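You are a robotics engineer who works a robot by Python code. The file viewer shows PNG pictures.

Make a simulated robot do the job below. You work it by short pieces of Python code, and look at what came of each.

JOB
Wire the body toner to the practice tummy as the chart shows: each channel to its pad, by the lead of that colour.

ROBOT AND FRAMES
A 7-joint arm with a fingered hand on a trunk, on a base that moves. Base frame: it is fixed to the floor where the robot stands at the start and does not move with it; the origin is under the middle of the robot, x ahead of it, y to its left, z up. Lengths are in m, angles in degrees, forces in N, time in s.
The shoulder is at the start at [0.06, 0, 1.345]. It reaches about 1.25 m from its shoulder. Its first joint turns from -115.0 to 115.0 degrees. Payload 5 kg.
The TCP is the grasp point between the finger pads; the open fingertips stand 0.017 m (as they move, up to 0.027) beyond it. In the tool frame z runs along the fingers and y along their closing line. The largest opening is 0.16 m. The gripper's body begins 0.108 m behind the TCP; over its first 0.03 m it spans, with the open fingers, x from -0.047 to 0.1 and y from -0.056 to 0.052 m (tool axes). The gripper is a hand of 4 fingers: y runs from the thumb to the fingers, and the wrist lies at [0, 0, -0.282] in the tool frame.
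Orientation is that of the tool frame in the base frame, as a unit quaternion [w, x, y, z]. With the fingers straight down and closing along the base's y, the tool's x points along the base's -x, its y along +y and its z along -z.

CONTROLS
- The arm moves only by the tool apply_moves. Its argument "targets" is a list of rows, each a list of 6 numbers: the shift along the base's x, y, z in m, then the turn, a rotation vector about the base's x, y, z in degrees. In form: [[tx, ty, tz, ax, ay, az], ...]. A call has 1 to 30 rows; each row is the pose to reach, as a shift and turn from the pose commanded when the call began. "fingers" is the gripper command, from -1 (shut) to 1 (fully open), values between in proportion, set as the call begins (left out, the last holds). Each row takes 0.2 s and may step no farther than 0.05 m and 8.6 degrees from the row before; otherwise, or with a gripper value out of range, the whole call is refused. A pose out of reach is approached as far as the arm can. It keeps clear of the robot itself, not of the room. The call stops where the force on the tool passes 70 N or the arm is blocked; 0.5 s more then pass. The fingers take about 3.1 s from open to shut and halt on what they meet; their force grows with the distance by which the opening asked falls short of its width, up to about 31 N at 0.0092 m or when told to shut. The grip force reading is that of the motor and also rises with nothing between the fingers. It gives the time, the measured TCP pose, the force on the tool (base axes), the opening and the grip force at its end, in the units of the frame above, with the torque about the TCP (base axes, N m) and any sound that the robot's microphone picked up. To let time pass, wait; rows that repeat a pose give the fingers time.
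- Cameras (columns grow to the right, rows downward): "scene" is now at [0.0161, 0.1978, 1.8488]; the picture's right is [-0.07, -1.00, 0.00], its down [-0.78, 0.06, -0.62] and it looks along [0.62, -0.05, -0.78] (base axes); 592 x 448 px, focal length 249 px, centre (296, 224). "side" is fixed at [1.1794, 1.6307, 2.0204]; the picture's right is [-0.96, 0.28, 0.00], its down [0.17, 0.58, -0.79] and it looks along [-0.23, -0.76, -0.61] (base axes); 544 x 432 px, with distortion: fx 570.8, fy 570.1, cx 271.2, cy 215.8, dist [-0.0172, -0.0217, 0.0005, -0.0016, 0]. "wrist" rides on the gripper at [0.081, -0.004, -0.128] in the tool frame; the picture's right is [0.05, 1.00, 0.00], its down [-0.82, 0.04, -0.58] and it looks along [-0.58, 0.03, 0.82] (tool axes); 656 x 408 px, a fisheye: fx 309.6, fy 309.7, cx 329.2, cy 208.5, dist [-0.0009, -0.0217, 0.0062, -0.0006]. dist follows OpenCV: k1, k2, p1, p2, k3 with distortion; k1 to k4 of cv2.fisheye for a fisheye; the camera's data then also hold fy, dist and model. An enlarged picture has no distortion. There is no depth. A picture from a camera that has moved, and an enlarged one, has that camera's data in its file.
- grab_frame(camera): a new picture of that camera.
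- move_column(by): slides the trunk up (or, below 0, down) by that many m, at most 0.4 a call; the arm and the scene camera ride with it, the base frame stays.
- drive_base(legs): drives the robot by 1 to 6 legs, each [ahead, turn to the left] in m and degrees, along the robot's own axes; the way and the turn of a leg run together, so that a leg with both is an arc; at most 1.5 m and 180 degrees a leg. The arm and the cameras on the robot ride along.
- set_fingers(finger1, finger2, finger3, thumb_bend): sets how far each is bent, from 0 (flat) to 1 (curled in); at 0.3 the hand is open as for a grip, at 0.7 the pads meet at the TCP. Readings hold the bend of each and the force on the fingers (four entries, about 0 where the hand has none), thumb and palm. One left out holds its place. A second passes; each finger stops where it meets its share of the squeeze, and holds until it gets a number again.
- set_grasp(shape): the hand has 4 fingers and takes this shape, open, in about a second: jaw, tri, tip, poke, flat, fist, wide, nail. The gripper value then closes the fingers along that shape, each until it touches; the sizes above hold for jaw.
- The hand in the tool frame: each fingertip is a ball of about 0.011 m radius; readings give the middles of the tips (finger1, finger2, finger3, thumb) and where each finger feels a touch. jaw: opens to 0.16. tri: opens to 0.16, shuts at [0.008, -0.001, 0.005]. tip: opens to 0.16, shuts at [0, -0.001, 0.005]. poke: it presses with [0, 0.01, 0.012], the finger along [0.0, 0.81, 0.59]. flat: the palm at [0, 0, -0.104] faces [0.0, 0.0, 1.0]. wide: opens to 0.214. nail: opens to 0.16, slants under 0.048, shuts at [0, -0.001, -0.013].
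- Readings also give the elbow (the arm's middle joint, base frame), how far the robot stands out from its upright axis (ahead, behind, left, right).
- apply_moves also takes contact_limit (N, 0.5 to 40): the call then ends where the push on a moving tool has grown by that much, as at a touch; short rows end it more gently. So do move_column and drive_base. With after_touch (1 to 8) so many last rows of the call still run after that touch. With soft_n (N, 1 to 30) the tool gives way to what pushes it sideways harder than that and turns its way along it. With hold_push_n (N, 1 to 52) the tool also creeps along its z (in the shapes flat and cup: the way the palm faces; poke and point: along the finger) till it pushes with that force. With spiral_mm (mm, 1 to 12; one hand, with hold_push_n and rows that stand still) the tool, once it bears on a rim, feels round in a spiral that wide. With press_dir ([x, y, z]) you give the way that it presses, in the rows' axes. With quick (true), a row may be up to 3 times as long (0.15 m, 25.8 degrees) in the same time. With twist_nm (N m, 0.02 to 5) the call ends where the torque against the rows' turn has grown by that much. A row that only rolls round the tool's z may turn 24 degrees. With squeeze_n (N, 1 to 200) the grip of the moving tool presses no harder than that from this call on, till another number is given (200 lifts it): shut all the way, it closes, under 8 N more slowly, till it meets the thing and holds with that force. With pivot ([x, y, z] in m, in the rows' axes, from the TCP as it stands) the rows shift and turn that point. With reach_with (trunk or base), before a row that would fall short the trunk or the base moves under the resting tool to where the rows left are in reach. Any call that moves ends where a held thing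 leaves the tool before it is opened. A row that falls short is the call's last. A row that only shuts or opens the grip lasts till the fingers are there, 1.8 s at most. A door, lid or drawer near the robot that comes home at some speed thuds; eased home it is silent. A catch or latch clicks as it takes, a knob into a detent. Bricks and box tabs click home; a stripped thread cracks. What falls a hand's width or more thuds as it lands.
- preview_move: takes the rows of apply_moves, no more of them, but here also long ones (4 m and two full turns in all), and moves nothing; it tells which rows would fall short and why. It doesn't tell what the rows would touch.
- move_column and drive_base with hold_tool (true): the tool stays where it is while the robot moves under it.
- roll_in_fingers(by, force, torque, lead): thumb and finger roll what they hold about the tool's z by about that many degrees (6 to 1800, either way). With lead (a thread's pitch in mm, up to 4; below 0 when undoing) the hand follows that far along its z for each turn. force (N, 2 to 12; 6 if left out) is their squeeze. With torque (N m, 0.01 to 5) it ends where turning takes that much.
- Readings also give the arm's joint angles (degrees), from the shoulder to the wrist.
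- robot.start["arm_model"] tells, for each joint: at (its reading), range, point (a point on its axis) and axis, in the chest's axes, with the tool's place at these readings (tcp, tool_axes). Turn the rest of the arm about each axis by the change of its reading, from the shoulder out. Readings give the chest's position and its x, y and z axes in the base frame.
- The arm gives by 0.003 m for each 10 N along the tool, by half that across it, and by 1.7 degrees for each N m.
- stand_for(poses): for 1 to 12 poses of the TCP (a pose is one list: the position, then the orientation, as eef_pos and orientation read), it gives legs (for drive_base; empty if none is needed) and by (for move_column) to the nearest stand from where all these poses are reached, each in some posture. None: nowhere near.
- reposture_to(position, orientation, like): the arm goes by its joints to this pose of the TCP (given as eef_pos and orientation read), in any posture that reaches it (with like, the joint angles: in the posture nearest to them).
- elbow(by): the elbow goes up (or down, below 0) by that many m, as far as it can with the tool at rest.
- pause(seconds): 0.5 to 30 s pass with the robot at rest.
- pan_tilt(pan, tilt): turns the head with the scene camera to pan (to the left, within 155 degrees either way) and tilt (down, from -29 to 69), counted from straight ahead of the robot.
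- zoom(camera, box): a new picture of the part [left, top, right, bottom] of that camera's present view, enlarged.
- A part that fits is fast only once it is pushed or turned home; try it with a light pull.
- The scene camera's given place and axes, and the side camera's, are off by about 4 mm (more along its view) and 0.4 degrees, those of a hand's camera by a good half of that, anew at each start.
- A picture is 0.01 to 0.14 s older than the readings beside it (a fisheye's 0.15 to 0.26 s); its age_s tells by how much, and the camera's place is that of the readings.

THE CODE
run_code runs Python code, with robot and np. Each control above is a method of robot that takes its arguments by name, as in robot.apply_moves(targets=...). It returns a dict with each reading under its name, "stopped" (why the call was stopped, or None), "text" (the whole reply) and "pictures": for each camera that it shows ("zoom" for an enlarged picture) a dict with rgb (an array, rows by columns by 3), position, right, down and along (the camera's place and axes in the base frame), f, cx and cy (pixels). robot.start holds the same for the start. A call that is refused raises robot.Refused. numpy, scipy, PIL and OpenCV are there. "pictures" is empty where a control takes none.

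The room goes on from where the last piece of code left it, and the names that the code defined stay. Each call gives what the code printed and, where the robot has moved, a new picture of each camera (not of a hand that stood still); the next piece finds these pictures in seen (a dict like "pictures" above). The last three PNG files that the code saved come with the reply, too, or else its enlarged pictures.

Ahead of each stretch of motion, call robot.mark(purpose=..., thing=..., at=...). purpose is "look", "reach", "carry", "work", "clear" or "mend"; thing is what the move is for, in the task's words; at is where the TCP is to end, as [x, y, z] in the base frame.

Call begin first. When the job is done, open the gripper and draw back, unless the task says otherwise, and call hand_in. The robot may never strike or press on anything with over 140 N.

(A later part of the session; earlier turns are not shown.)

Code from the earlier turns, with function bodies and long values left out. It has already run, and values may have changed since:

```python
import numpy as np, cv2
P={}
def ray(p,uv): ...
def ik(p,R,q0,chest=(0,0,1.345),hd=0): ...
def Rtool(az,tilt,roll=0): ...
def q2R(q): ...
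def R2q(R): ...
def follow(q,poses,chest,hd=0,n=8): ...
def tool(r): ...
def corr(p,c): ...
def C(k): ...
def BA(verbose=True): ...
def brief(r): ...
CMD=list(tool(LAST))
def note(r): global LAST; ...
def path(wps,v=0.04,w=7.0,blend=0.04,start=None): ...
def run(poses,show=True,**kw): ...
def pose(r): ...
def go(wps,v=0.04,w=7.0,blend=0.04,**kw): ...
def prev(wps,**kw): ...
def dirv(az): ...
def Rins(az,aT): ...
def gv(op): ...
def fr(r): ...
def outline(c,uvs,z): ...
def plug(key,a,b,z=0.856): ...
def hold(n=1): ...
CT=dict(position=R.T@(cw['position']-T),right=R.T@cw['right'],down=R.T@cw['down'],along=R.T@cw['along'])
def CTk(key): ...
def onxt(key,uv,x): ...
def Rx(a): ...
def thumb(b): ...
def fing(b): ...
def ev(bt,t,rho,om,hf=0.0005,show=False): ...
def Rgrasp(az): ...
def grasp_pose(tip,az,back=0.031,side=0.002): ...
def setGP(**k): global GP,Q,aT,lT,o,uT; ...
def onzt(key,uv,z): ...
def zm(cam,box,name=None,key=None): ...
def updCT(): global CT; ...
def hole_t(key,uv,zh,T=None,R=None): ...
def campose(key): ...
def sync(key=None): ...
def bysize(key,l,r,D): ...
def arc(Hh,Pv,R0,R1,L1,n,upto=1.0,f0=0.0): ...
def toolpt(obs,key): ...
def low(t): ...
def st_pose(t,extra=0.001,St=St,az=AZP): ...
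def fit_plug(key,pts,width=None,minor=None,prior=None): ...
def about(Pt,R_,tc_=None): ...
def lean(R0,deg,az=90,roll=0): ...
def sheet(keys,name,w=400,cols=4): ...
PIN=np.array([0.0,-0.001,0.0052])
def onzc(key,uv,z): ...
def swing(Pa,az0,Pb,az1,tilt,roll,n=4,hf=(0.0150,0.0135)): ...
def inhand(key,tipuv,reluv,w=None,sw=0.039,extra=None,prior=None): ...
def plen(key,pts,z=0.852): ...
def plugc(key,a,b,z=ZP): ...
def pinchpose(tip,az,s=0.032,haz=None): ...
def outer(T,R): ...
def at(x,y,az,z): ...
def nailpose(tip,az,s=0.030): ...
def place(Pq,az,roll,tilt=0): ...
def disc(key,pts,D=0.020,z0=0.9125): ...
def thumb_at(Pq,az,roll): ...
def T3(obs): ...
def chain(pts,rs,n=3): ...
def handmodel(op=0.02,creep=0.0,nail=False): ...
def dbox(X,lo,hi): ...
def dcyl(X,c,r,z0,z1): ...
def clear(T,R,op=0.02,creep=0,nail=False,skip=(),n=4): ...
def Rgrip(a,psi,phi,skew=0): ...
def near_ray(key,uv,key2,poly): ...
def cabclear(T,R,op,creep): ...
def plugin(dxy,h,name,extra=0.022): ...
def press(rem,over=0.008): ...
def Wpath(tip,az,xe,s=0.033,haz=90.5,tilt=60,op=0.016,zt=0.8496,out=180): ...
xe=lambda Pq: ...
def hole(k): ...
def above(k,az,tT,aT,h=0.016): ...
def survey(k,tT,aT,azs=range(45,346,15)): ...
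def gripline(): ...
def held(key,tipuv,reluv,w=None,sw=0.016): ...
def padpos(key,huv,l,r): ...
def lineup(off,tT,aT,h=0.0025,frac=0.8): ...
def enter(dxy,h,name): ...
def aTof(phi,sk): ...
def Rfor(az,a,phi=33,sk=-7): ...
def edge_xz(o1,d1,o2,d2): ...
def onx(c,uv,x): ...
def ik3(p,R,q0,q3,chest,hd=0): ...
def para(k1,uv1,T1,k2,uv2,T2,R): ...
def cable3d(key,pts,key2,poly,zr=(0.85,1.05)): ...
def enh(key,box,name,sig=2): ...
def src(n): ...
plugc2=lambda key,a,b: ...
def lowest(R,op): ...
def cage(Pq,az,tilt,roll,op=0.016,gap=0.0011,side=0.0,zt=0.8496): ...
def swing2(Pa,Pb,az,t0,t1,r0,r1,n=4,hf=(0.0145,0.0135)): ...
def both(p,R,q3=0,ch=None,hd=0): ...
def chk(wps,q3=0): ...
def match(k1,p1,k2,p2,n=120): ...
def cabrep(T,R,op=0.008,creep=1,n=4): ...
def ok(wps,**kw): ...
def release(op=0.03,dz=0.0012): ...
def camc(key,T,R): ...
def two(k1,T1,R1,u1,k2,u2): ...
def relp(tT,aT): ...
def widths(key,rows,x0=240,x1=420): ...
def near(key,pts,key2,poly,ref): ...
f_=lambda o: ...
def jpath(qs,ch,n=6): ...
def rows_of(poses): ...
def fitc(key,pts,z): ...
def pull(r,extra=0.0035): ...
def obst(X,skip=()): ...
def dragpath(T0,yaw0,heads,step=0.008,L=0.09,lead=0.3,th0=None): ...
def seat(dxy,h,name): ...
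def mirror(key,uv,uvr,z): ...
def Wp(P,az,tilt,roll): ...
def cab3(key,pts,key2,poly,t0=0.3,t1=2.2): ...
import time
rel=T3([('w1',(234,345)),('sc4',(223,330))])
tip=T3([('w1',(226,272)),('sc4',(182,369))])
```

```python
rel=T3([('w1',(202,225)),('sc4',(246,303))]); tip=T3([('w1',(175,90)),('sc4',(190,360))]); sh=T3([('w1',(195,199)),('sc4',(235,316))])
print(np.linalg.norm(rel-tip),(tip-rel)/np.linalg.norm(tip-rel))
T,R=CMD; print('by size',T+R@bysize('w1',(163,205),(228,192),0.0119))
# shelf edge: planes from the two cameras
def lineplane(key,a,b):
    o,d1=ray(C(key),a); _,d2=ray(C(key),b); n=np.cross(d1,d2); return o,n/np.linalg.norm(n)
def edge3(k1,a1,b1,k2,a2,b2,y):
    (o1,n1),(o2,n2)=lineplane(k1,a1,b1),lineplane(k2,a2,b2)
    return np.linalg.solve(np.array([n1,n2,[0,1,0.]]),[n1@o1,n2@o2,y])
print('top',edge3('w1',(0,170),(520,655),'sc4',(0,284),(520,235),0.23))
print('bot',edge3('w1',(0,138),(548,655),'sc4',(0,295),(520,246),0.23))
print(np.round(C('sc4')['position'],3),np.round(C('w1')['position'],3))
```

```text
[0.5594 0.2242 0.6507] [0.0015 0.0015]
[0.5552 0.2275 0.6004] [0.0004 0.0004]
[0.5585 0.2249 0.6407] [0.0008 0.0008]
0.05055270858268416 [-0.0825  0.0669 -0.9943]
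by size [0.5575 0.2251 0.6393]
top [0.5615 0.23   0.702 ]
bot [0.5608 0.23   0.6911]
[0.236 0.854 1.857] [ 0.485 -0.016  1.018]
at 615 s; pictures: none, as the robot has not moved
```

```python
a=(tip-rel)/np.linalg.norm(tip-rel)
for s_ in (0.033,0.031):
  G=tip-s_*a
  for phi in (33,38,43,48):
    for az in (188,193,198,203):
        R_=Rfor(az,a,phi,-4); T_=G-R_@PIN
        print(s_,phi,az,clear(T_,R_,0.024,n=3),clear(T_,R_,0.009,creep=0.3,n=2))
```

```text
0.033 33 188 [(-4.8, 'th', 'shelf1'), (2.1, 'f3', 'shelf1'), (5.5, 'f2', 'shelf1')] [(-5.4, 'f3', 'shelf1'), (-4.2, 'th', 'shelf1')]
0.033 33 193 [(-7.4, 'th', 'shelf1'), (8.0, 'f2', 'shelf1'), (11.4, 'f3', 'shelf1')] [(-6.5, 'th', 'shelf1'), (4.2, 'f3', 'shelf1')]
0.033 33 198 [(-11.1, 'th', 'shelf1'), (9.2, 'palm', 'table'), (10.2, 'f2', 'shelf1')] [(-9.5, 'th', 'shelf1'), (8.4, 'f2', 'shelf1')]
0.033 33 203 [(-15.3, 'th', 'shelf1'), (6.6, 'palm', 'table'), (11.9, 'f2', 'shelf1')] [(-13.3, 'th', 'shelf1'), (6.6, 'palm', 'table')]
0.033 38 188 [(-2.8, 'th', 'shelf1'), (6.0, 'f3', 'shelf1'), (7.0, 'f2', 'shelf1')] [(-2.2, 'th', 'shelf1'), (-1.6, 'f3', 'shelf1')]
0.033 38 193 [(-5.4, 'th', 'shelf1'), (9.3, 'f2', 'shelf1'), (15.4, 'f3', 'shelf1')] [(-4.5, 'th', 'shelf1'), (7.9, 'f3', 'shelf1')]
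0.033 38 198 [(-8.7, 'th', 'shelf1'), (10.9, 'f2', 'shelf1'), (24.5, 'palm', 'table')] [(-7.1, 'th', 'shelf1'), (9.8, 'f2', 'shelf1')]
0.033 38 203 [(-13.0, 'th', 'shelf1'), (12.6, 'f2', 'shelf1'), (21.5, 'palm', 'table')] [(-11.0, 'th', 'shelf1'), (10.9, 'f2', 'shelf1')]
0.033 43 188 [(-0.9, 'th', 'shelf1'), (8.4, 'f2', 'shelf1'), (10.0, 'f3', 'shelf1')] [(-0.2, 'th', 'shelf1'), (2.3, 'f3', 'shelf1')]
0.033 43 193 [(-3.4, 'th', 'shelf1'), (10.1, 'f2', 'shelf1'), (19.6, 'f3', 'shelf1')] [(-2.5, 'th', 'shelf1'), (9.4, 'f2', 'shelf1')]
0.033 43 198 [(-6.6, 'th', 'shelf1'), (11.7, 'f2', 'shelf1'), (29.4, 'f3', 'shelf1')] [(-4.9, 'th', 'shelf1'), (10.5, 'f2', 'shelf1')]
0.033 43 203 [(-10.9, 'th', 'shelf1'), (13.4, 'f2', 'shelf1'), (36.3, 'palm', 'table')] [(-8.9, 'th', 'shelf1'), (11.6, 'f2', 'shelf1')]
0.033 48 188 [(1.0, 'th', 'shelf1'), (9.2, 'f2', 'shelf1'), (14.2, 'f3', 'shelf1')] [(1.7, 'th', 'shelf1'), (6.4, 'f3', 'shelf1')]
0.033 48 193 [(-1.5, 'th', 'shelf1'), (10.9, 'f2', 'shelf1'), (23.9, 'f3', 'shelf1')] [(-0.6, 'th', 'shelf1'), (10.1, 'f2', 'shelf1')]
0.033 48 198 [(-4.4, 'th', 'shelf1'), (12.5, 'f2', 'shelf1'), (33.7, 'f3', 'shelf1')] [(-2.8, 'th', 'shelf1'), (11.2, 'f2', 'shelf1')]
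0.033 48 203 [(-8.5, 'th', 'shelf1'), (14.2, 'f2', 'shelf1'), (43.3, 'f3', 'shelf1')] [(-6.7, 'th', 'shelf1'), (12.3, 'f2', 'shelf1')]
0.031 33 188 [(-3.6, 'th', 'shelf1'), (0.9, 'f3', 'shelf1'), (6.5, 'f2', 'shelf1')] [(-6.0, 'f3', 'shelf1'), (-3.2, 'th', 'shelf1')]
0.031 33 193 [(-6.8, 'th', 'shelf1'), (8.8, 'f2', 'shelf1'), (10.7, 'f3', 'shelf1')] [(-5.6, 'th', 'shelf1'), (4.0, 'f3', 'shelf1')]
0.031 33 198 [(-10.9, 'th', 'shelf1'), (9.7, 'palm', 'table'), (11.1, 'f2', 'shelf1')] [(-9.3, 'th', 'shelf1'), (9.4, 'f2', 'shelf1')]
0.031 33 203 [(-15.1, 'th', 'shelf1'), (7.2, 'palm', 'table'), (13.2, 'f2', 'shelf1')] [(-13.1, 'th', 'shelf1'), (7.2, 'palm', 'table')]
0.031 38 188 [(-1.6, 'th', 'shelf1'), (4.9, 'f3', 'shelf1'), (7.9, 'f2', 'shelf1')] [(-2.3, 'f3', 'shelf1'), (-1.1, 'th', 'shelf1')]
0.031 38 193 [(-4.3, 'th', 'shelf1'), (10.3, 'f2', 'shelf1'), (14.7, 'f3', 'shelf1')] [(-3.2, 'th', 'shelf1'), (7.6, 'f3', 'shelf1')]
0.031 38 198 [(-8.5, 'th', 'shelf1'), (12.3, 'f2', 'shelf1'), (24.8, 'f3', 'shelf1')] [(-6.9, 'th', 'shelf1'), (10.7, 'f2', 'shelf1')]
0.031 38 203 [(-12.8, 'th', 'shelf1'), (13.9, 'f2', 'shelf1'), (22.2, 'palm', 'table')] [(-10.8, 'th', 'shelf1'), (12.3, 'f2', 'shelf1')]
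0.031 43 188 [(0.4, 'th', 'shelf1'), (9.1, 'f3', 'shelf1'), (9.4, 'f2', 'shelf1')] [(0.9, 'th', 'shelf1'), (1.6, 'f3', 'shelf1')]
0.031 43 193 [(-2.0, 'th', 'shelf1'), (11.5, 'f2', 'shelf1'), (18.9, 'f3', 'shelf1')] [(-1.2, 'th', 'shelf1'), (10.4, 'f2', 'shelf1')]
0.031 43 198 [(-6.1, 'th', 'shelf1'), (13.1, 'f2', 'shelf1'), (29.0, 'f3', 'shelf1')] [(-4.6, 'th', 'shelf1'), (12.0, 'f2', 'shelf1')]
0.031 43 203 [(-10.2, 'th', 'shelf1'), (14.7, 'f2', 'shelf1'), (37.1, 'palm', 'table')] [(-8.4, 'th', 'shelf1'), (13.0, 'f2', 'shelf1')]
0.031 48 188 [(2.3, 'th', 'shelf1'), (10.8, 'f2', 'shelf1'), (13.4, 'f3', 'shelf1')] [(2.8, 'th', 'shelf1'), (5.8, 'f3', 'shelf1')]
0.031 48 193 [(0.0, 'th', 'shelf1'), (12.3, 'f2', 'shelf1'), (23.3, 'f3', 'shelf1')] [(0.8, 'th', 'shelf1'), (11.7, 'f2', 'shelf1')]
0.031 48 198 [(-3.7, 'th', 'shelf1'), (13.9, 'f2', 'shelf1'), (33.2, 'f3', 'shelf1')] [(-2.3, 'th', 'shelf1'), (12.7, 'f2', 'shelf1')]
0.031 48 203 [(-7.6, 'th', 'shelf1'), (15.4, 'f2', 'shelf1'), (43.0, 'f3', 'shelf1')] [(-6.0, 'th', 'shelf1'), (13.7, 'f2', 'shelf1')]
at 615 s; pictures: none, as the robot has not moved
```

```python
G=tip-0.032*a; Rg=Rfor(189,a,44,-4); Tg=G-Rg@PIN; Tp=Tg-0.05*Rg[:,2]
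Rm=Rins(198,aTof(35,-2))
wps=[(np.array([0.50,0.12,0.92]),Rm),(np.array([0.485,0.20,0.74]),Rg),(Tp,Rg)]
for p,R_ in path(wps): print(np.round(p,3),clear(p,R_,0.10,n=2))
chk(wps+[(Tg,Rg)]); ok(wps+[(Tg,Rg)])
aT=aTof(44,-4); tT=PIN+0.032*aT; survey(7,tT,aT,range(210,301,15))
for az in (240,255,270): print(az,both(*above(7,az,tT,aT)))
```

```text
[0.578 0.066 0.935] [(66.5, 'th', 'table'), (67.0, 'f2', 'table')]
[0.554 0.083 0.93 ] [(61.8, 'th', 'table'), (68.0, 'f2', 'table')]
[0.525 0.103 0.923] [(54.6, 'th', 'table'), (75.4, 'f2', 'table')]
[0.505 0.122 0.907] [(43.9, 'th', 'table'), (76.7, 'f2', 'table')]
[0.497 0.138 0.879] [(32.0, 'th', 'table'), (70.7, 'f2', 'table')]
[0.494 0.153 0.845] [(32.8, 'th', 'table'), (68.0, 'f2', 'table')]
[0.491 0.168 0.811] [(41.2, 'th', 'table'), (69.6, 'f2', 'table')]
[0.488 0.183 0.778] [(58.8, 'th', 'table'), (74.2, 'f3', 'table')]
[0.491 0.196 0.744] [(65.1, 'th', 'shelf1'), (74.0, 'f3', 'table')]
[0.502 0.205 0.712] [(36.7, 'th', 'shelf1'), (69.3, 'f2', 'shelf1')]
[0.517 0.21  0.687] [(17.9, 'th', 'shelf1'), (46.2, 'f2', 'shelf1')]
[0.524 0.212 0.674] [(10.4, 'th', 'shelf1'), (37.1, 'f2', 'shelf1')]
[0.5  0.12 0.92] [[83, 57, 0, 108, 57, 41, 116], [83, 57, 0, 108, -123, -41, -64]]
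[0.48 0.2  0.74] [[86, 78, 0, 103, 73, 41, 102], [86, 78, 0, 103, -107, -41, -78]]
[0.52 0.21 0.67] [[81, 85, 0, 97, 79, 40, 99], [81, 85, 0, 97, -101, -40, -81]]
[0.55 0.23 0.64] [[78, 90, 0, 94, 83, 40, 98], [78, 90, 0, 94, -97, -40, -82]]
every row is in reach
210 [(2.6, 'th', 'toner'), (4.9, 'f2', 'toner'), (6.4, 'f2', 'plug6')] [(-3.3, 'f1', 'plugD')]
225 [(2.6, 'th', 'toner'), (4.9, 'f2', 'toner'), (9.7, 'f2', 'plug6')] [(-13.1, 'f1', 'plugD')]
240 [(2.6, 'th', 'toner'), (4.9, 'f2', 'toner'), (12.2, 'f1', 'tummy')] [(1.9, 'th', 'toner')]
255 [(2.6, 'th', 'toner'), (4.9, 'f2', 'toner'), (14.7, 'f1', 'tummy')] [(1.9, 'th', 'toner')]
270 [(2.6, 'th', 'toner'), (4.9, 'f2', 'toner'), (21.4, 'th', 'plug6')] [(1.9, 'th', 'toner')]
285 [(2.6, 'th', 'toner'), (4.9, 'f2', 'toner'), (16.7, 'th', 'plug6')] [(1.9, 'th', 'toner')]
300 [(2.6, 'th', 'toner'), (4.9, 'f2', 'toner'), (12.1, 'th', 'plug6')] [(1.9, 'th', 'toner')]
240 [[48, 68, 0, 73, 42, 68, 133], [48, 68, 0, 73, -138, -68, -47]]
255 [[46, 72, 0, 63, 34, 79, 130], [46, 72, 0, 63, -146, -79, -50]]
270 [[43, 77, 0, 52, 26, 89, 125], [43, 77, 0, 52, -154, -89, -55]]
at 615 s; pictures: scene, wrist, side
```

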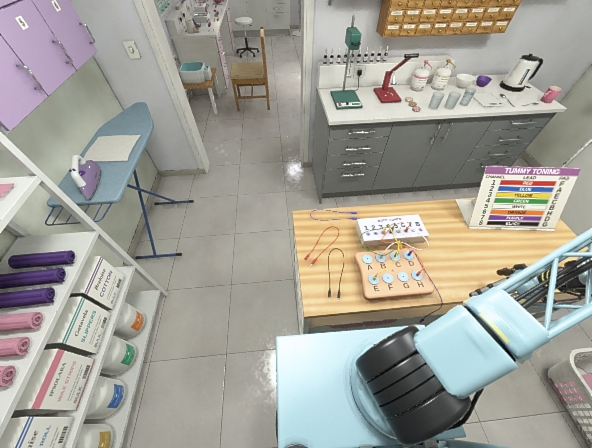

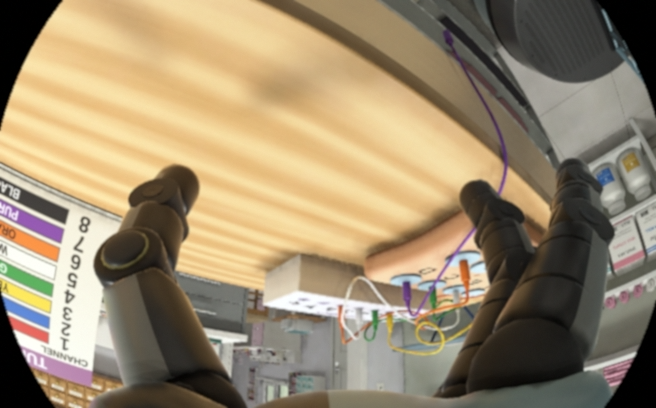

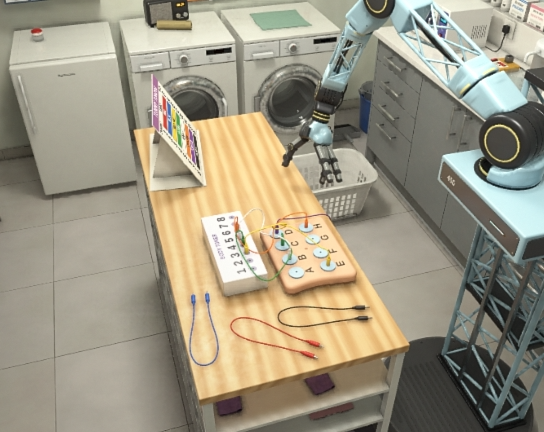

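```python
robot.mark(purpose='reach',thing="purple lead's free plug",at=[float(x) for x in Tg])
r=go(wps,v=0.028,fingers=gv(0.024))
zm('wrist',[250,90,410,250],'a.png','w1'); zm('scene',[405,290,450,335],'c.png','sc4')
```

```text
t 619.0 stop: None | pos [0.5251, 0.2114, 0.6725] F [0.0, -0.8, -0.2]  Tq [0.0, -0.02, -0.01]
   bend [0.02, 0.64, 0.02, 0.64] ff [0.1, 0.0, 0.0, 0.0, 0.1, 0.0] q [90.8, 86.4, 10.4, 97.4, 66.1, 29.8, 104.5]
   > joints allow a turn about the tool's z of: [70.0, -100.0]
at 619 s; pictures: scene, wrist, side, a.png, c.png
```

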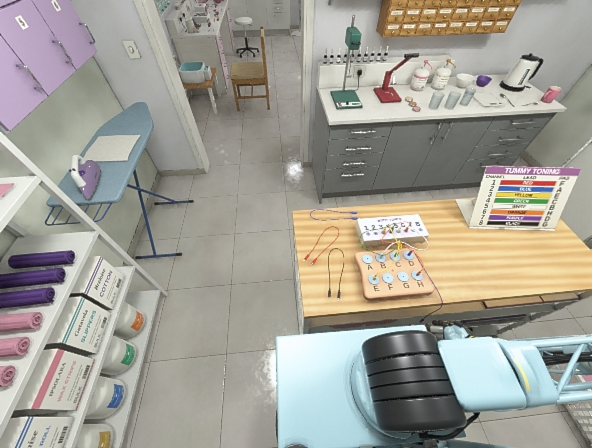

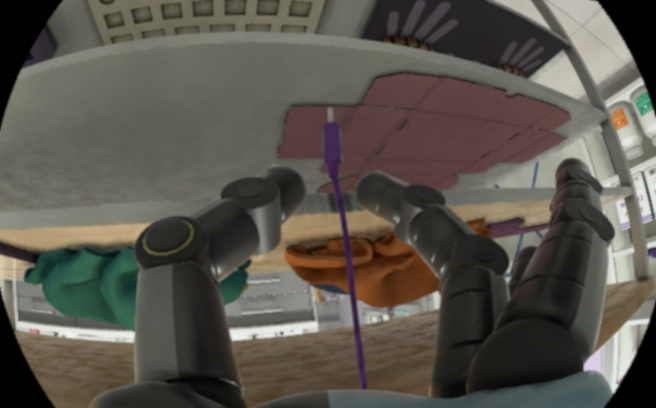

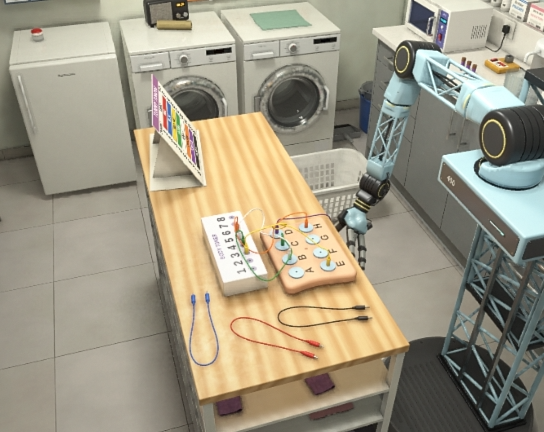

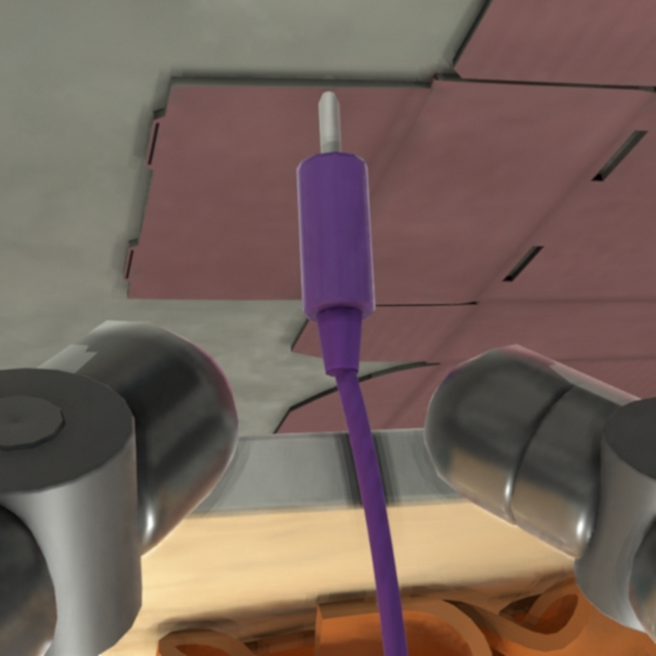

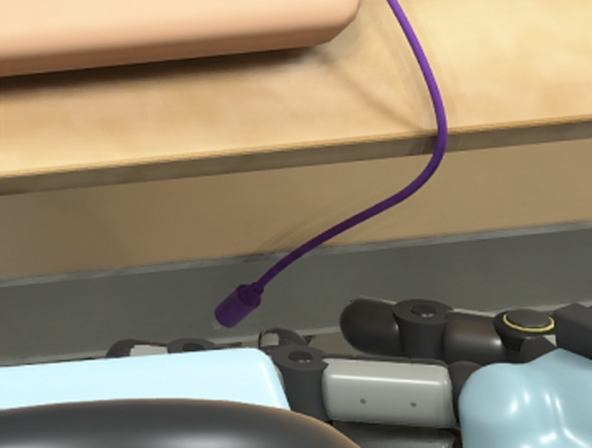

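```python
T,R=CMD[0].copy(),CMD[1].copy()
rel=T3([('w1',(342,372)),('sc4',(258,287))]); tip=T3([('w1',(329,92)),('sc4',(214,326))]); print(np.linalg.norm(rel-tip),(tip-rel)/np.linalg.norm(tip-rel))
widths('w1',[180,240,295],280,400)
print('top',edge3('w1',(200,513),(450,501),'sc4',(0,272),(590,221),0.22))
print('bot',edge3('w1',(240,436),(425,429),'sc4',(0,281),(590,230),0.22))
tT_,aT_=fit_plug('w1',{0:(329,92),0.050:(342,372)},width=(0.037,73.5))
print(T+R@tT_,R@aT_)
print('cam offs',T+R@CT['position']-C('w1')['position'])
```

```text
[0.5595 0.2249 0.6498] [0.001 0.001]
[0.5564 0.2278 0.5996] [0.0013 0.0013]
0.050355557563768326 [-0.0624  0.0573 -0.9964]
180 [295.9 368.5] [23. 16.]
240 [298.5 368.6] [20. 15.]
295 [300.9 375. ] [22. 17.]
top [0.5717 0.22   0.6689]
bot [0.5713 0.22   0.6558]
tip [ 0.0331 -0.0022  0.0386] phi 99.1 skew -5.6 res [0. 0. 0. 0. 0.]
[0.5227 0.2178 0.6235] [-0.8285 -0.2007 -0.5227]
cam offs [-0.0004  0.0001  0.0019]
at 619 s; pictures: none, as the robot has not moved
```

```python
def obst_sh(X,skip=()):
    D=_obst_prev(X,skip)
    if 'shelf1' in D: D['shelf1']=dbox(X,(0.569,-0.55,0.655),(1.11,0.78,0.671))
    return D
if '_obst_prev' not in globals(): _obst_prev=obst
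obst=obst_sh
tT_,aT_=fit_plug('w1',{0:(329,92),0.050:(342,372)},width=(0.037,74),minor=-0.45)
print(T+R@tT_,R@aT_)
off=T+R@CT['position']-C('w1')['position']
# triangulated points moved into the commanded frame
def tocmd(key,X):
    c=C(key); B=np.stack([c['right'],c['down'],c['along']],1); Bt=np.stack([CT['right'],CT['down'],CT['along']],1)
    return CMD[0]+CMD[1]@(CT['position']+Bt@(B.T@(X-c['position'])))
tipc,relc=tocmd('w1',tip),tocmd('w1',rel); a=(tipc-relc)/np.linalg.norm(tipc-relc); print(tipc,relc,a)
for phi in (36,40):
  for az in (187,190):
    R_=Rfor(az,a,phi,-5); T_=tipc-0.033*a-R_@PIN; print(phi,az,clear(T_,R_,0.024,n=3),clear(T_,R_,0.009,creep=0.3,n=2))
```

```text
tip [ 0.0227 -0.0016  0.0735] phi 41.5 skew -4.3 res [-0.  -0.2  0.   0.2 -0.6 -0.8]
[0.5517 0.2279 0.6038] [-0.0385  0.0709 -0.9967]
[0.5561 0.2283 0.602 ] [0.5591 0.2253 0.6522] [-0.0609  0.0605 -0.9963]
36 187 [(1.3, 'th', 'shelf1'), (9.9, 'f2', 'shelf1'), (12.8, 'f3', 'shelf1')] [(2.3, 'th', 'shelf1'), (5.0, 'f3', 'shelf1')]
36 190 [(-0.6, 'th', 'shelf1'), (11.1, 'f2', 'shelf1'), (18.0, 'f3', 'shelf1')] [(0.7, 'th', 'shelf1'), (10.2, 'f2', 'shelf1')]
40 187 [(2.7, 'th', 'shelf1'), (10.5, 'f2', 'shelf1'), (16.0, 'f3', 'shelf1')] [(3.6, 'th', 'shelf1'), (8.2, 'f3', 'shelf1')]
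40 190 [(0.8, 'th', 'shelf1'), (11.8, 'f2', 'shelf1'), (21.4, 'f3', 'shelf1')] [(2.0, 'th', 'shelf1'), (10.8, 'f2', 'shelf1')]
at 619 s; pictures: none, as the robot has not moved
```

```python
tipm=0.7*(T+R@tT_)+0.3*tipc; am=0.5*(a+R@aT_); am/=np.linalg.norm(am)
Rg=Rfor(188,am,38,-5); Tg=tipm-0.0325*am-Rg@PIN; print(clear(Tg,Rg,0.024))
robot.mark(purpose='reach',thing="purple lead's free plug",at=[float(x) for x in Tg])
r=go([(Tg-0.02*Rg[:,2],Rg),(Tg,Rg)],v=0.012,blend=0.01,contact_limit=4)
zm('wrist',[260,90,400,250],'a.png','w1'); zm('scene',[405,290,450,335],'c.png','sc4'); widths('w1',[305,360,430],260,400)
```

```text
[(4.9, 'th', 'shelf1'), (13.5, 'f2', 'shelf1'), (20.1, 'f3', 'shelf1'), (37.4, 'palm', 'table')]
t 621.3 stop: None | pos [0.553, 0.2265, 0.6386] F [0.5, 0.2, 0.2]  Tq [0.0, 0.02, -0.04]
   bend [0.02, 0.64, 0.02, 0.64] ff [0.0, 0.0, 0.0, 0.1, 0.1, 0.0] q [87.4, 89.1, 11.8, 95.8, 69.0, 24.3, 104.8]
   > joints allow a turn about the tool's z of: [70.0, -160.0]
305 [273.2 359. ] [18. 19.]
360 [275.7 359.4] [19. 17.]
430 [278.  352.4 364.3] [20.  5. 17.]
at 621 s; pictures: scene, wrist, side, a.png, c.png
```

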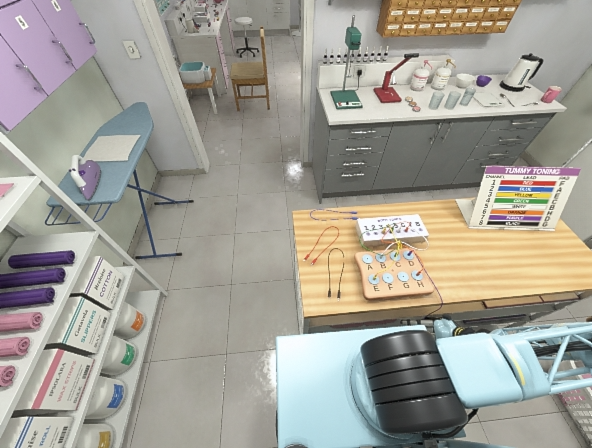

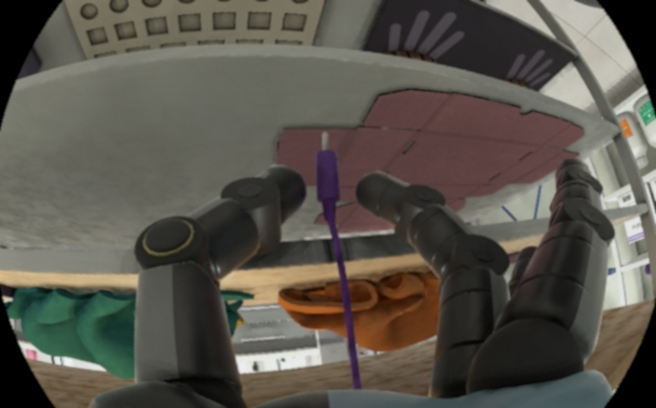

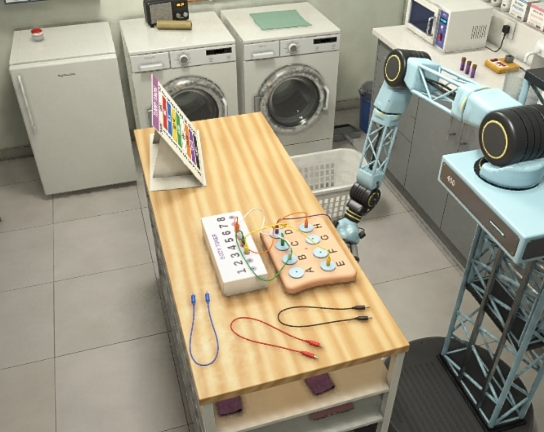

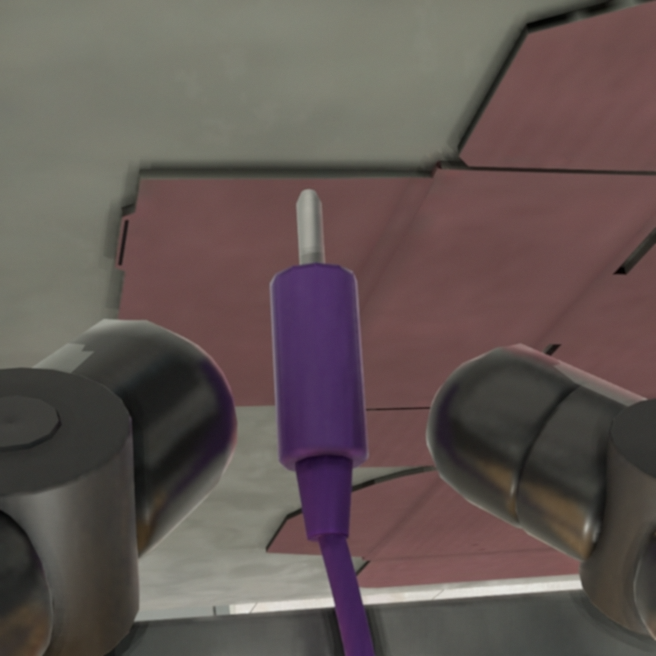

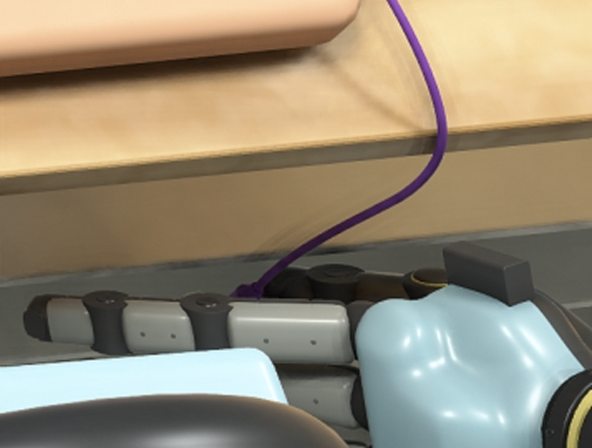

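```python
im=P['w1']['rgb'].astype(float)
def cw(key,rows,fn,x0=250,x1=400):
    im=P[key]['rgb'].astype(float)
    for row in rows:
        L=fn(im[row-3:row+4,x0:x1].mean(0)); c=np.argmax(cv2.GaussianBlur(L[None],(0,0),12)[0])
        # half-level crossings on each side, with local levels
        g=np.gradient(cv2.GaussianBlur(L[None],(0,0),1.0)[0])
        l=np.argmax(g[:c]); r_=c+np.argmin(g[c:])
        f=lambda p:p+0.5*(g[p-1]-g[p+1])/(g[p-1]-2*g[p]+g[p+1])
        print(row,round(x0+f(l),1),round(x0+f(r_),1),round(f(r_)-f(l),1))
cw('w1',[290,305,330,360,390,415,430,445],lambda L:L[:,2]/(L.sum(1)+1))
for w in (88,90):
    tT_,aT_=fit_plug('w1',{0:(309,189),0.050:(327,538)},width=(0.036,w),minor=-0.45); relp(tT_,aT_)
```

```text
290 270.1 355.3 85.2
305 270.3 356.5 86.2
330 271.3 358.8 87.5
360 273.1 360.3 87.2
390 274.3 362.4 88.1
415 277.8 364.0 86.3
430 279.5 364.9 85.5
445 280.1 366.3 86.2
tip [ 0.02   -0.0044  0.0341] phi 40.6 skew -4.8 res [ 0.   0.4 -0.  -0.5  1.2  1.5]
phi 40.6 skew -4.8 s 35.1 y -0.4 n -3.6
tip [ 0.0205 -0.0044  0.0328] phi 39.0 skew -4.7 res [ 0.   0.2 -0.  -0.2  0.5  0.7]
phi 39.0 skew -4.7 s 34.5 y -0.5 n -1.4
at 621 s; pictures: none, as the robot has not moved
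```

```python
T,R=CMD[0].copy(),CMD[1].copy(); nT=np.array([aT_[2],0,-aT_[0]])
Tg=T+R@(-0.0022*nT+0.0015*aT_+np.array([0,-0.0004,0])); print(clear(Tg,R,0.012))
r=run([(T+(Tg-T)*0.6,R),(Tg,R),(Tg,R)],show=False)
r=run([(Tg,R)]*2,fingers=-1,squeeze_n=22); fr(r)
zm('wrist',[260,90,400,250],'a.png','w1')
```

```text
[(4.0, 'th', 'shelf1'), (11.7, 'f2', 'shelf1'), (17.4, 'f3', 'shelf1'), (35.6, 'palm', 'table')]
t 623.8 stop: None | pos [0.555, 0.2264, 0.6378] F [-0.3, 0.1, 0.0] [0.18, -0.19, -0.24] Tq [0.01, -0.01, -0.01]
   bend [0.16, 0.69, 0.16, 0.68] ff [0.0, 20.3, 0.0, 0.0, 20.4, 0.0] q [87.3, 89.2, 12.0, 95.6, 69.2, 24.1, 104.7]
   > touch: [-, [0.0008, 0.0055, 0.0055], -, [0.0009, -0.0056, 0.0042]]
   > joints allow a turn about the tool's z of: [70.0, -160.0]
623.8 tip op 0.0075 bend [0.16, 0.69, 0.16, 0.68] tips [[0.0297, 0.109, -0.0024], [-0.0003, 0.0131, 0.0069], [-0.0303, 0.1083, -0.0031], [-0.0001, -0.016, 0.0024]] ff [0.0, 20.3, 0.0, 0.0, 20.4, 0.0]
at 624 s; pictures: scene, wrist, side, a.png
```

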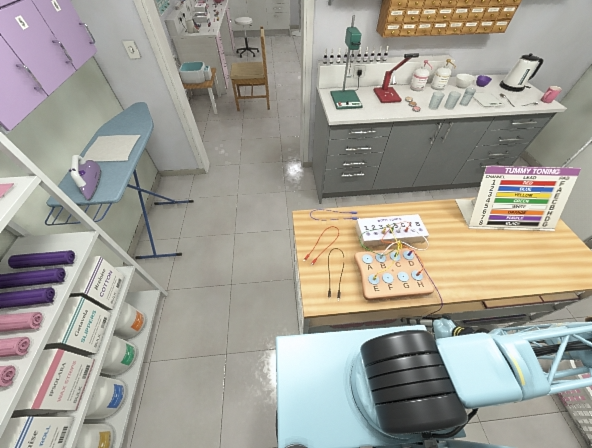

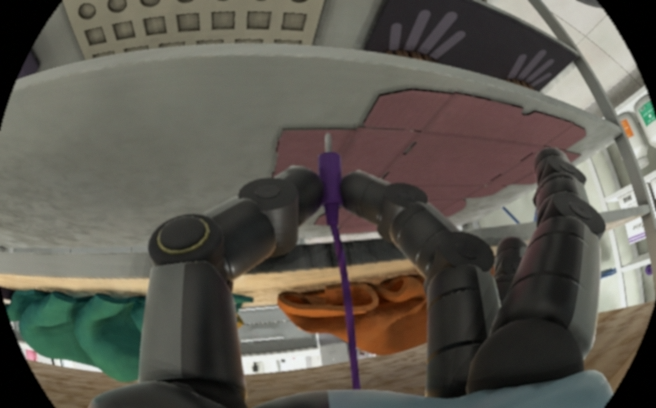

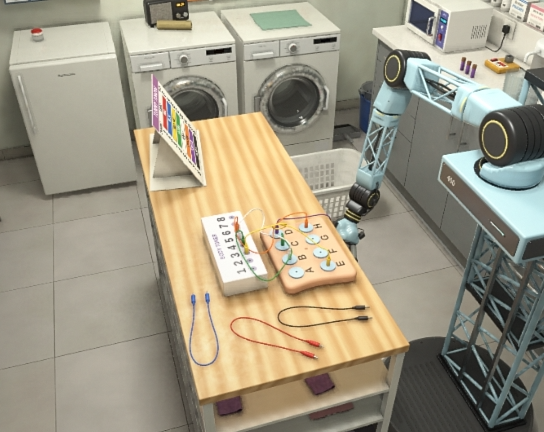

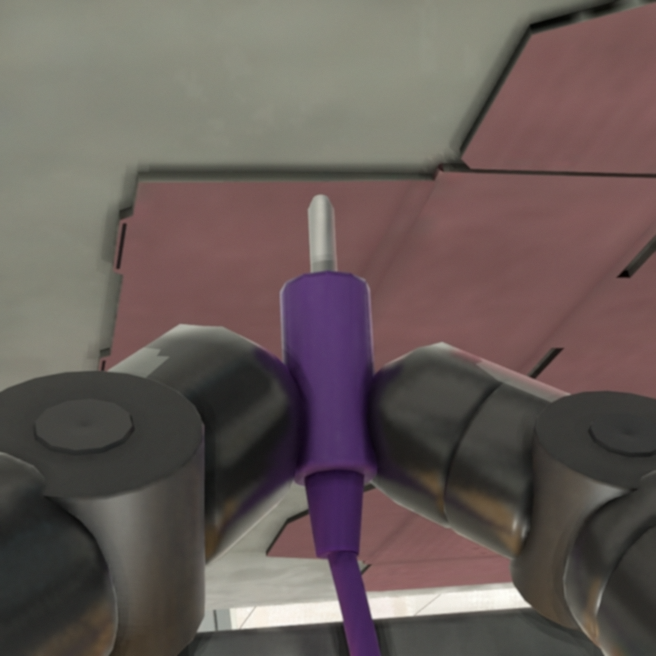

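```python
tT,aT=held('w1',(320,194),(337,554),w=89,sw=0.017)
T,R=CMD[0].copy(),CMD[1].copy()
wps=[(T-0.05*R[:,2]+[-0.012,0,0],R),(np.array([0.485,0.19,0.80]),Rins(195,aT)),(np.array([0.51,0.13,0.95]),Rins(210,aT)),(np.array([0.66,0.10,1.02]),Rins(235,aT)),(np.array([0.83,0.17,1.03]),Rins(255,aT)),above(7,262,tT,aT,0.05),above(7,262,tT,aT,0.022)]
for p,R_ in path(wps,v=0.03): print(np.round(p,3),clear(p,R_,0.01,n=2))
chk(wps); ok(wps)
```

```text
tip [ 0.0215 -0.0029  0.0287] phi 40.4 skew -4.5 s 31.2 res [0.  0.1] G [ 0.0014 -0.0001  0.005 ]
[0.546 0.223 0.646] [(9.6, 'th', 'shelf1'), (14.6, 'f2', 'shelf1')]
[0.531 0.218 0.663] [(20.9, 'th', 'shelf1'), (27.4, 'f2', 'shelf1')]
[0.517 0.212 0.687] [(34.3, 'th', 'shelf1'), (42.7, 'f2', 'shelf1')]
[0.506 0.207 0.713] [(52.0, 'th', 'shelf1'), (61.8, 'f2', 'shelf1')]
[0.499 0.201 0.741] [(67.8, 'th', 'table'), (73.1, 'f3', 'table')]
[0.493 0.196 0.769] [(61.7, 'th', 'table'), (75.5, 'f2', 'table')]
[0.49  0.189 0.796] [(55.1, 'th', 'table'), (65.0, 'f2', 'table')]
[0.49  0.18  0.823] [(48.2, 'th', 'table'), (60.4, 'f2', 'table')]
[0.493 0.17  0.85 ] [(43.5, 'th', 'table'), (57.5, 'f2', 'table')]
[0.498 0.159 0.877] [(41.3, 'th', 'table'), (57.4, 'f2', 'table')]
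[0.502 0.148 0.904] [(52.0, 'th', 'table'), (66.8, 'f2', 'table')]
[0.509 0.138 0.929] [(68.5, 'th', 'table'), (80.7, 'f2', 'table')]
[0.523 0.13  0.949] [(83.4, 'th', 'table'), (92.3, 'f2', 'table')]
[0.544 0.123 0.965] [(97.4, 'th', 'table'), (102.0, 'f2', 'table')]
[0.569 0.118 0.978] [(109.7, 'th', 'table'), (112.4, 'f2', 'table')]
[0.595 0.113 0.99 ] [(121.9, 'th', 'table'), (124.6, 'f2', 'table')]
[0.621 0.108 1.002] [(134.0, 'th', 'table'), (136.7, 'f2', 'table')]
[0.648 0.106 1.012] [(144.2, 'th', 'table'), (146.9, 'f2', 'table')]
[0.674 0.109 1.019] [(151.0, 'th', 'table'), (153.6, 'f2', 'table')]
[0.701 0.117 1.022] [(154.4, 'th', 'table'), (157.1, 'f2', 'table')]
[0.728 0.128 1.024] [(149.1, 'th', 'toner'), (156.0, 'th', 'table')]
[0.755 0.139 1.026] [(128.9, 'th', 'toner'), (149.6, 'f2', 'toner')]
[0.782 0.15  1.027] [(112.7, 'th', 'toner'), (131.0, 'f2', 'toner')]
[0.808 0.162 1.028] [(101.2, 'th', 'toner'), (115.6, 'f2', 'toner')]
[0.831 0.178 1.025] [(93.5, 'th', 'toner'), (103.0, 'f2', 'toner')]
[0.85  0.197 1.019] [(85.6, 'th', 'plug6'), (87.3, 'th', 'toner')]
[0.867 0.219 1.01 ] [(60.6, 'th', 'plug6'), (67.8, 'f2', 'plug6')]
[0.881 0.236 0.996] [(39.6, 'th', 'plug6'), (42.9, 'f2', 'plug6')]
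[0.889 0.246 0.983] [(24.5, 'f2', 'plug6'), (26.8, 'th', 'plug6')]
[0.889 0.246 0.971] [(20.4, 'f2', 'plug6'), (24.0, 'th', 'plug6')]
[0.51 0.21 0.68] [[81, 83, 0, 100, 79, 36, 101], [81, 83, 0, 100, -101, -36, -79]]
[0.48 0.19 0.8 ] [[86, 71, 0, 107, 68, 41, 99], [86, 71, 0, 107, -112, -41, -81]]
[0.51 0.13 0.95] [[82, 58, 0, 101, 44, 54, 119], [82, 58, 0, 101, -136, -54, -61]]
[0.66 0.1  1.02] [[67, 60, 0, 80, 31, 72, 127], [67, 60, 0, 80, -149, -72, -53]]
[0.83 0.17 1.03] [[51, 67, 0, 63, 27, 82, 130], [51, 67, 0, 63, -153, -82, -50]]
[0.89 0.25 1.  ] [[44, 69, 0, 62, 28, 81, 129], [44, 69, 0, 62, -152, -81, -51]]
[0.89 0.25 0.97] [[44, 72, 0, 61, 28, 80, 129], [44, 72, 0, 61, -152, -80, -51]]
every row is in reach
at 624 s; pictures: scene, wrist, side
```

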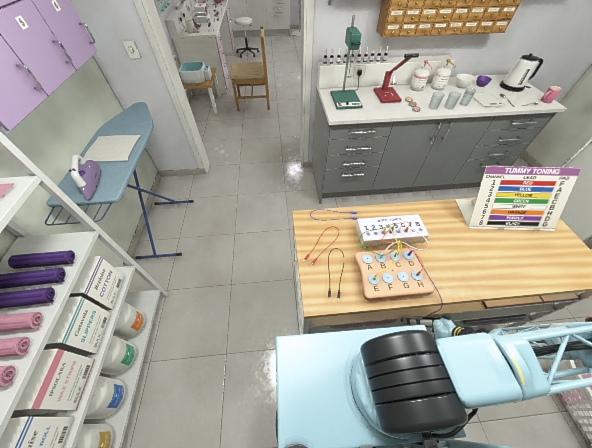

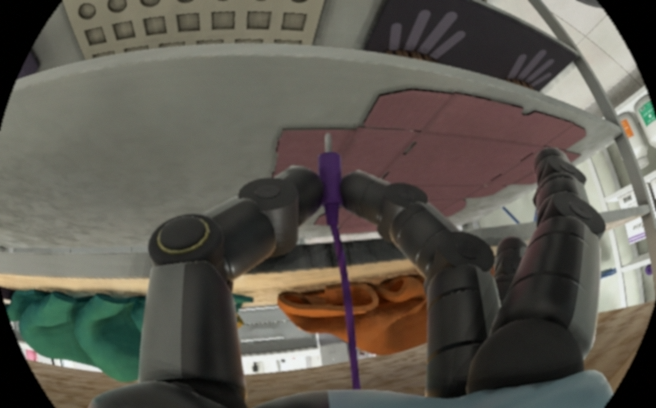

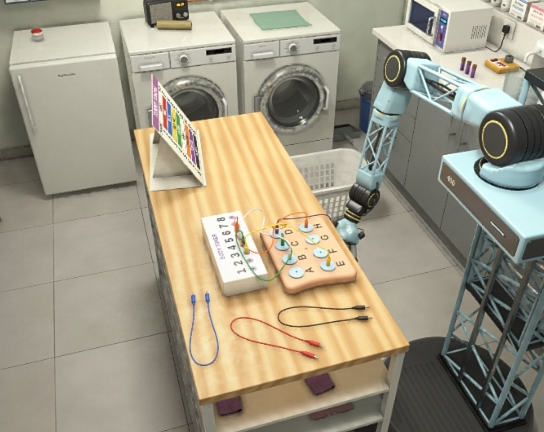

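```python
ps=path(wps,v=0.03)
robot.mark(purpose='carry',thing='purple plug to socket 7',at=[float(x) for x in wps[-1][0]])
r=go(wps[:-1],v=0.03); fr(r)
zm('wrist',[230,40,430,240],'a.png','w1'); zm('side',[195,160,345,280],'b.png','sd2'); zm('scene',[370,205,460,295],'c.png','sc4')
```

```text
t 630.1 stop: None | pos [0.8912, 0.2462, 0.9966] F [-0.1, -0.2, -0.1]  Tq [0.02, 0.02, 0.02]
   bend [0.26, 0.69, 0.27, 0.68] ff [0.0, 19.8, 0.0, 0.0, 19.9, 0.0] q [45.9, 69.8, 5.0, 62.0, 23.6, 79.5, 131.3]
   > touch: [-, [0.0011, 0.0057, 0.0053], -, [0.0009, -0.006, 0.0039]]
   > joints allow a turn about the tool's z of: [50.0, -340.0]
630.1 tip op 0.0076 bend [0.26, 0.69, 0.27, 0.68] tips [[0.0307, 0.0952, 0.0049], [-0.0003, 0.0131, 0.0069], [-0.029, 0.0952, 0.004], [-0.0001, -0.016, 0.0024]] ff [0.0, 19.8, 0.0, 0.0, 19.9, 0.0]
at 630 s; pictures: scene, wrist, side, a.png, b.png, c.png
```

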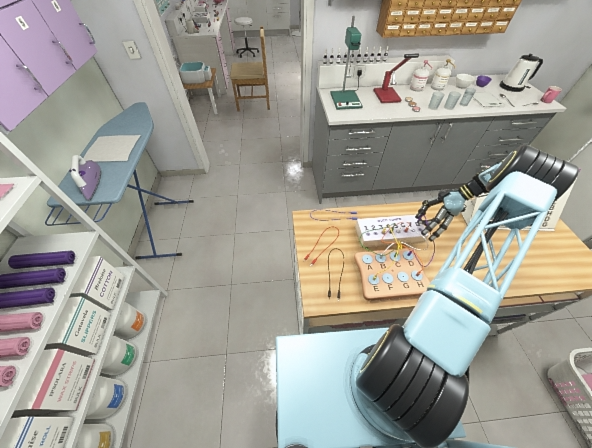

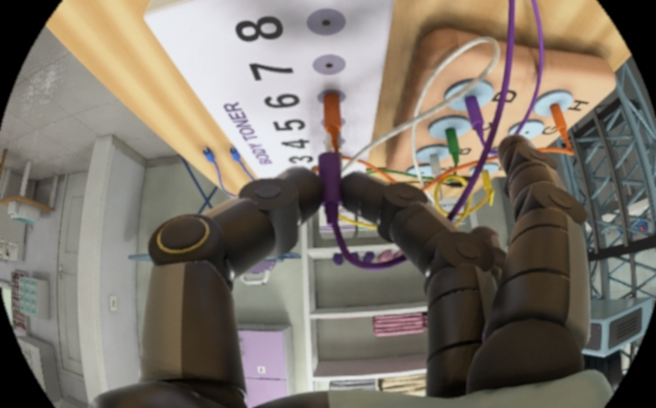

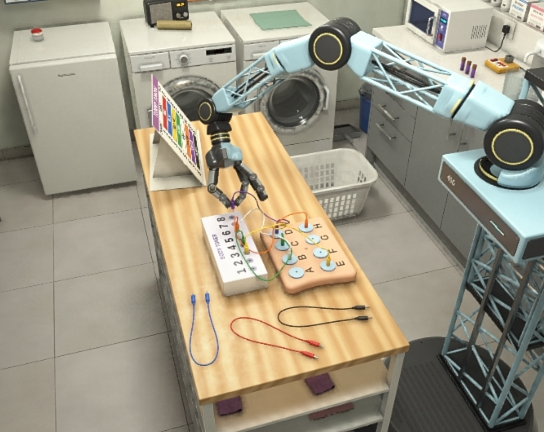

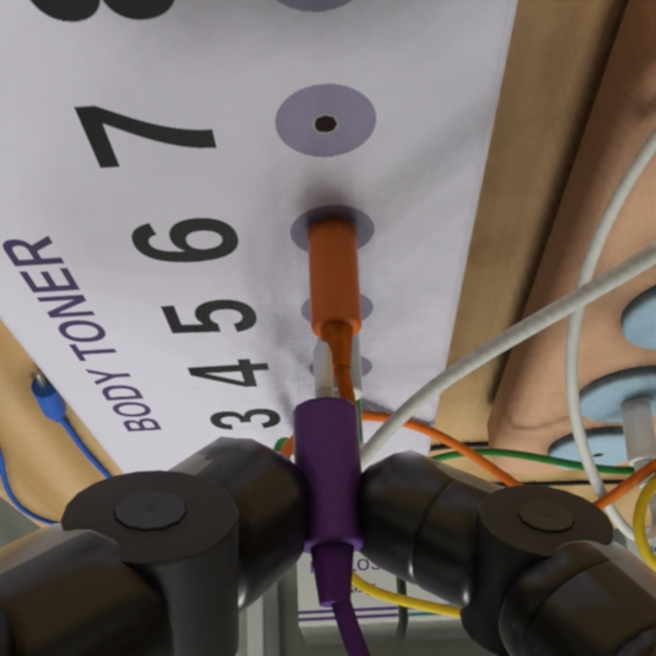

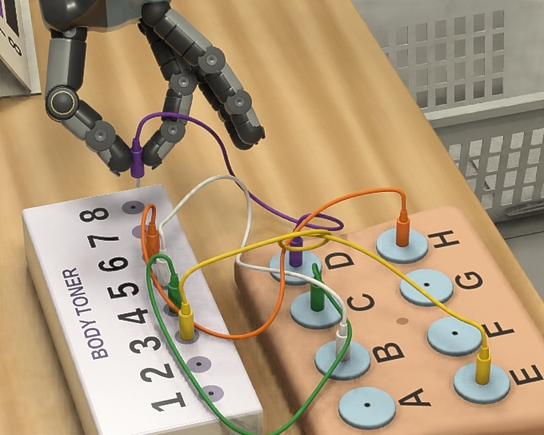

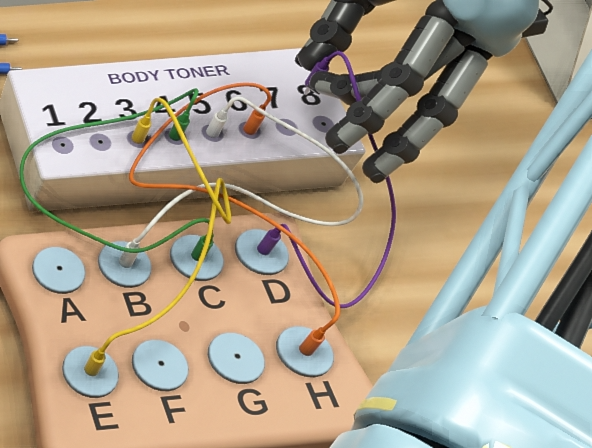

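```python
zm('wrist',[295,35,365,95],'a.png','w2'); zm('wrist',[270,100,390,240],'b.png','w3'); zm('side',[215,190,255,235],'c.png','sd2')
```

```text
at 630 s; pictures: a.png, b.png, c.png
```

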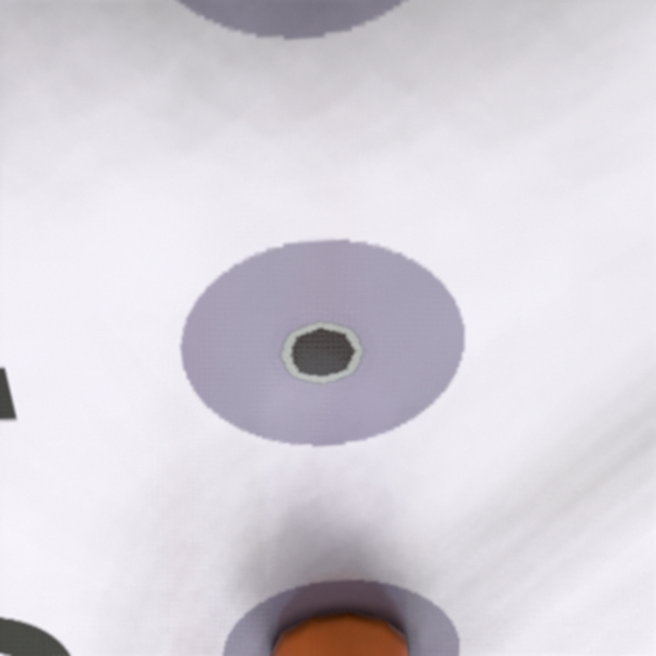

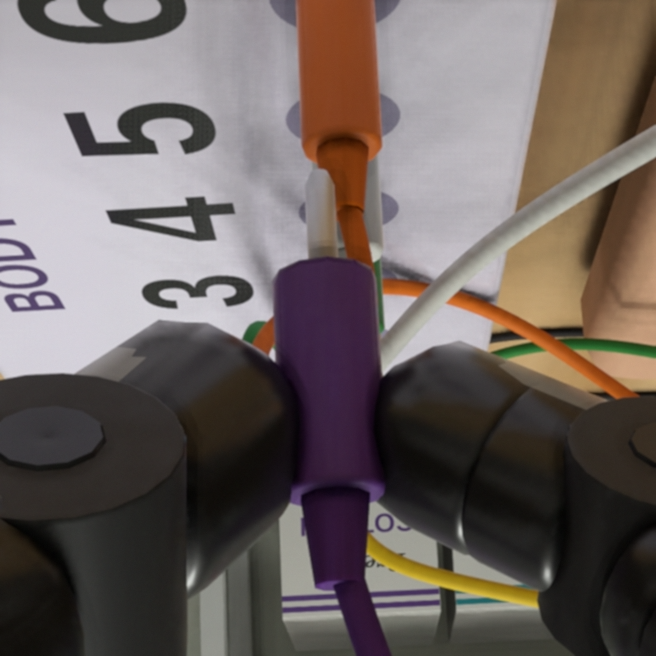

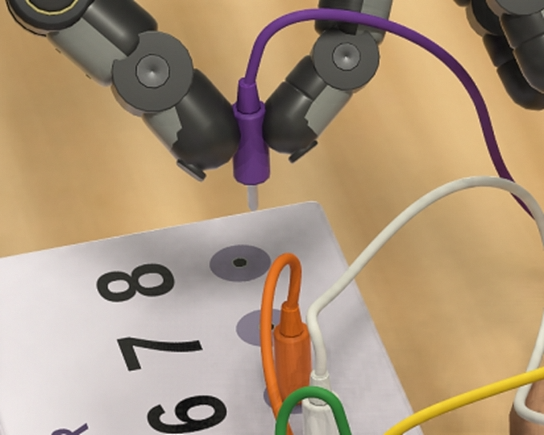

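```python
T,R=CMD[0].copy(),CMD[1].copy()
tT,aT=held('w3',(319,168),(340,584),w=99,sw=0.017)
c,res=disc('w2',[(181,346),(465,338),(328,239),(320,446),(222,270),(425,268),(222,417),(425,413)]); print(c,res)
H=onzc('w2',(322,352),c[2]+0.0003); print('hole',H,'tip',T+R@tT,'axis',R@aT)
t3=T3([('w3',(319,168)),('sd2',(253,210))]); r3=T3([('w3',(340,584)),('sd2',(248,80))]); h3=T3([('w2',(322,352)),('sd2',(267,328))])
print('tip-hole',t3-h3,(t3-r3)/np.linalg.norm(t3-r3),np.linalg.norm(t3-r3),' wrist only',T+R@tT-H)
```

```text
tip [ 0.0215 -0.0029  0.0289] phi 40.6 skew -4.6 s 31.6 res [0.8 2.6] G [ 0.0016 -0.0001  0.0046]
[0.8861 0.2463 0.9169] [ 0.   -0.01 -0.06 -0.02  0.19 -0.12 -0.15  0.16]
hole [0.8862 0.2463 0.9172] tip [0.889  0.2487 0.963 ] axis [ 0.0029 -0.0043 -1.    ]
[0.8901 0.2475 0.9608] [0.0009 0.0009]
[0.8896 0.2463 1.0109] [0.0006 0.0006]
[0.8875 0.2481 0.9127] [0.001 0.001]
tip-hole [ 0.0026 -0.0006  0.0481] [ 0.0106  0.0251 -0.9996] 0.05012801500448547  wrist only [0.0028 0.0024 0.0458]
at 630 s; pictures: none, as the robot has not moved
```

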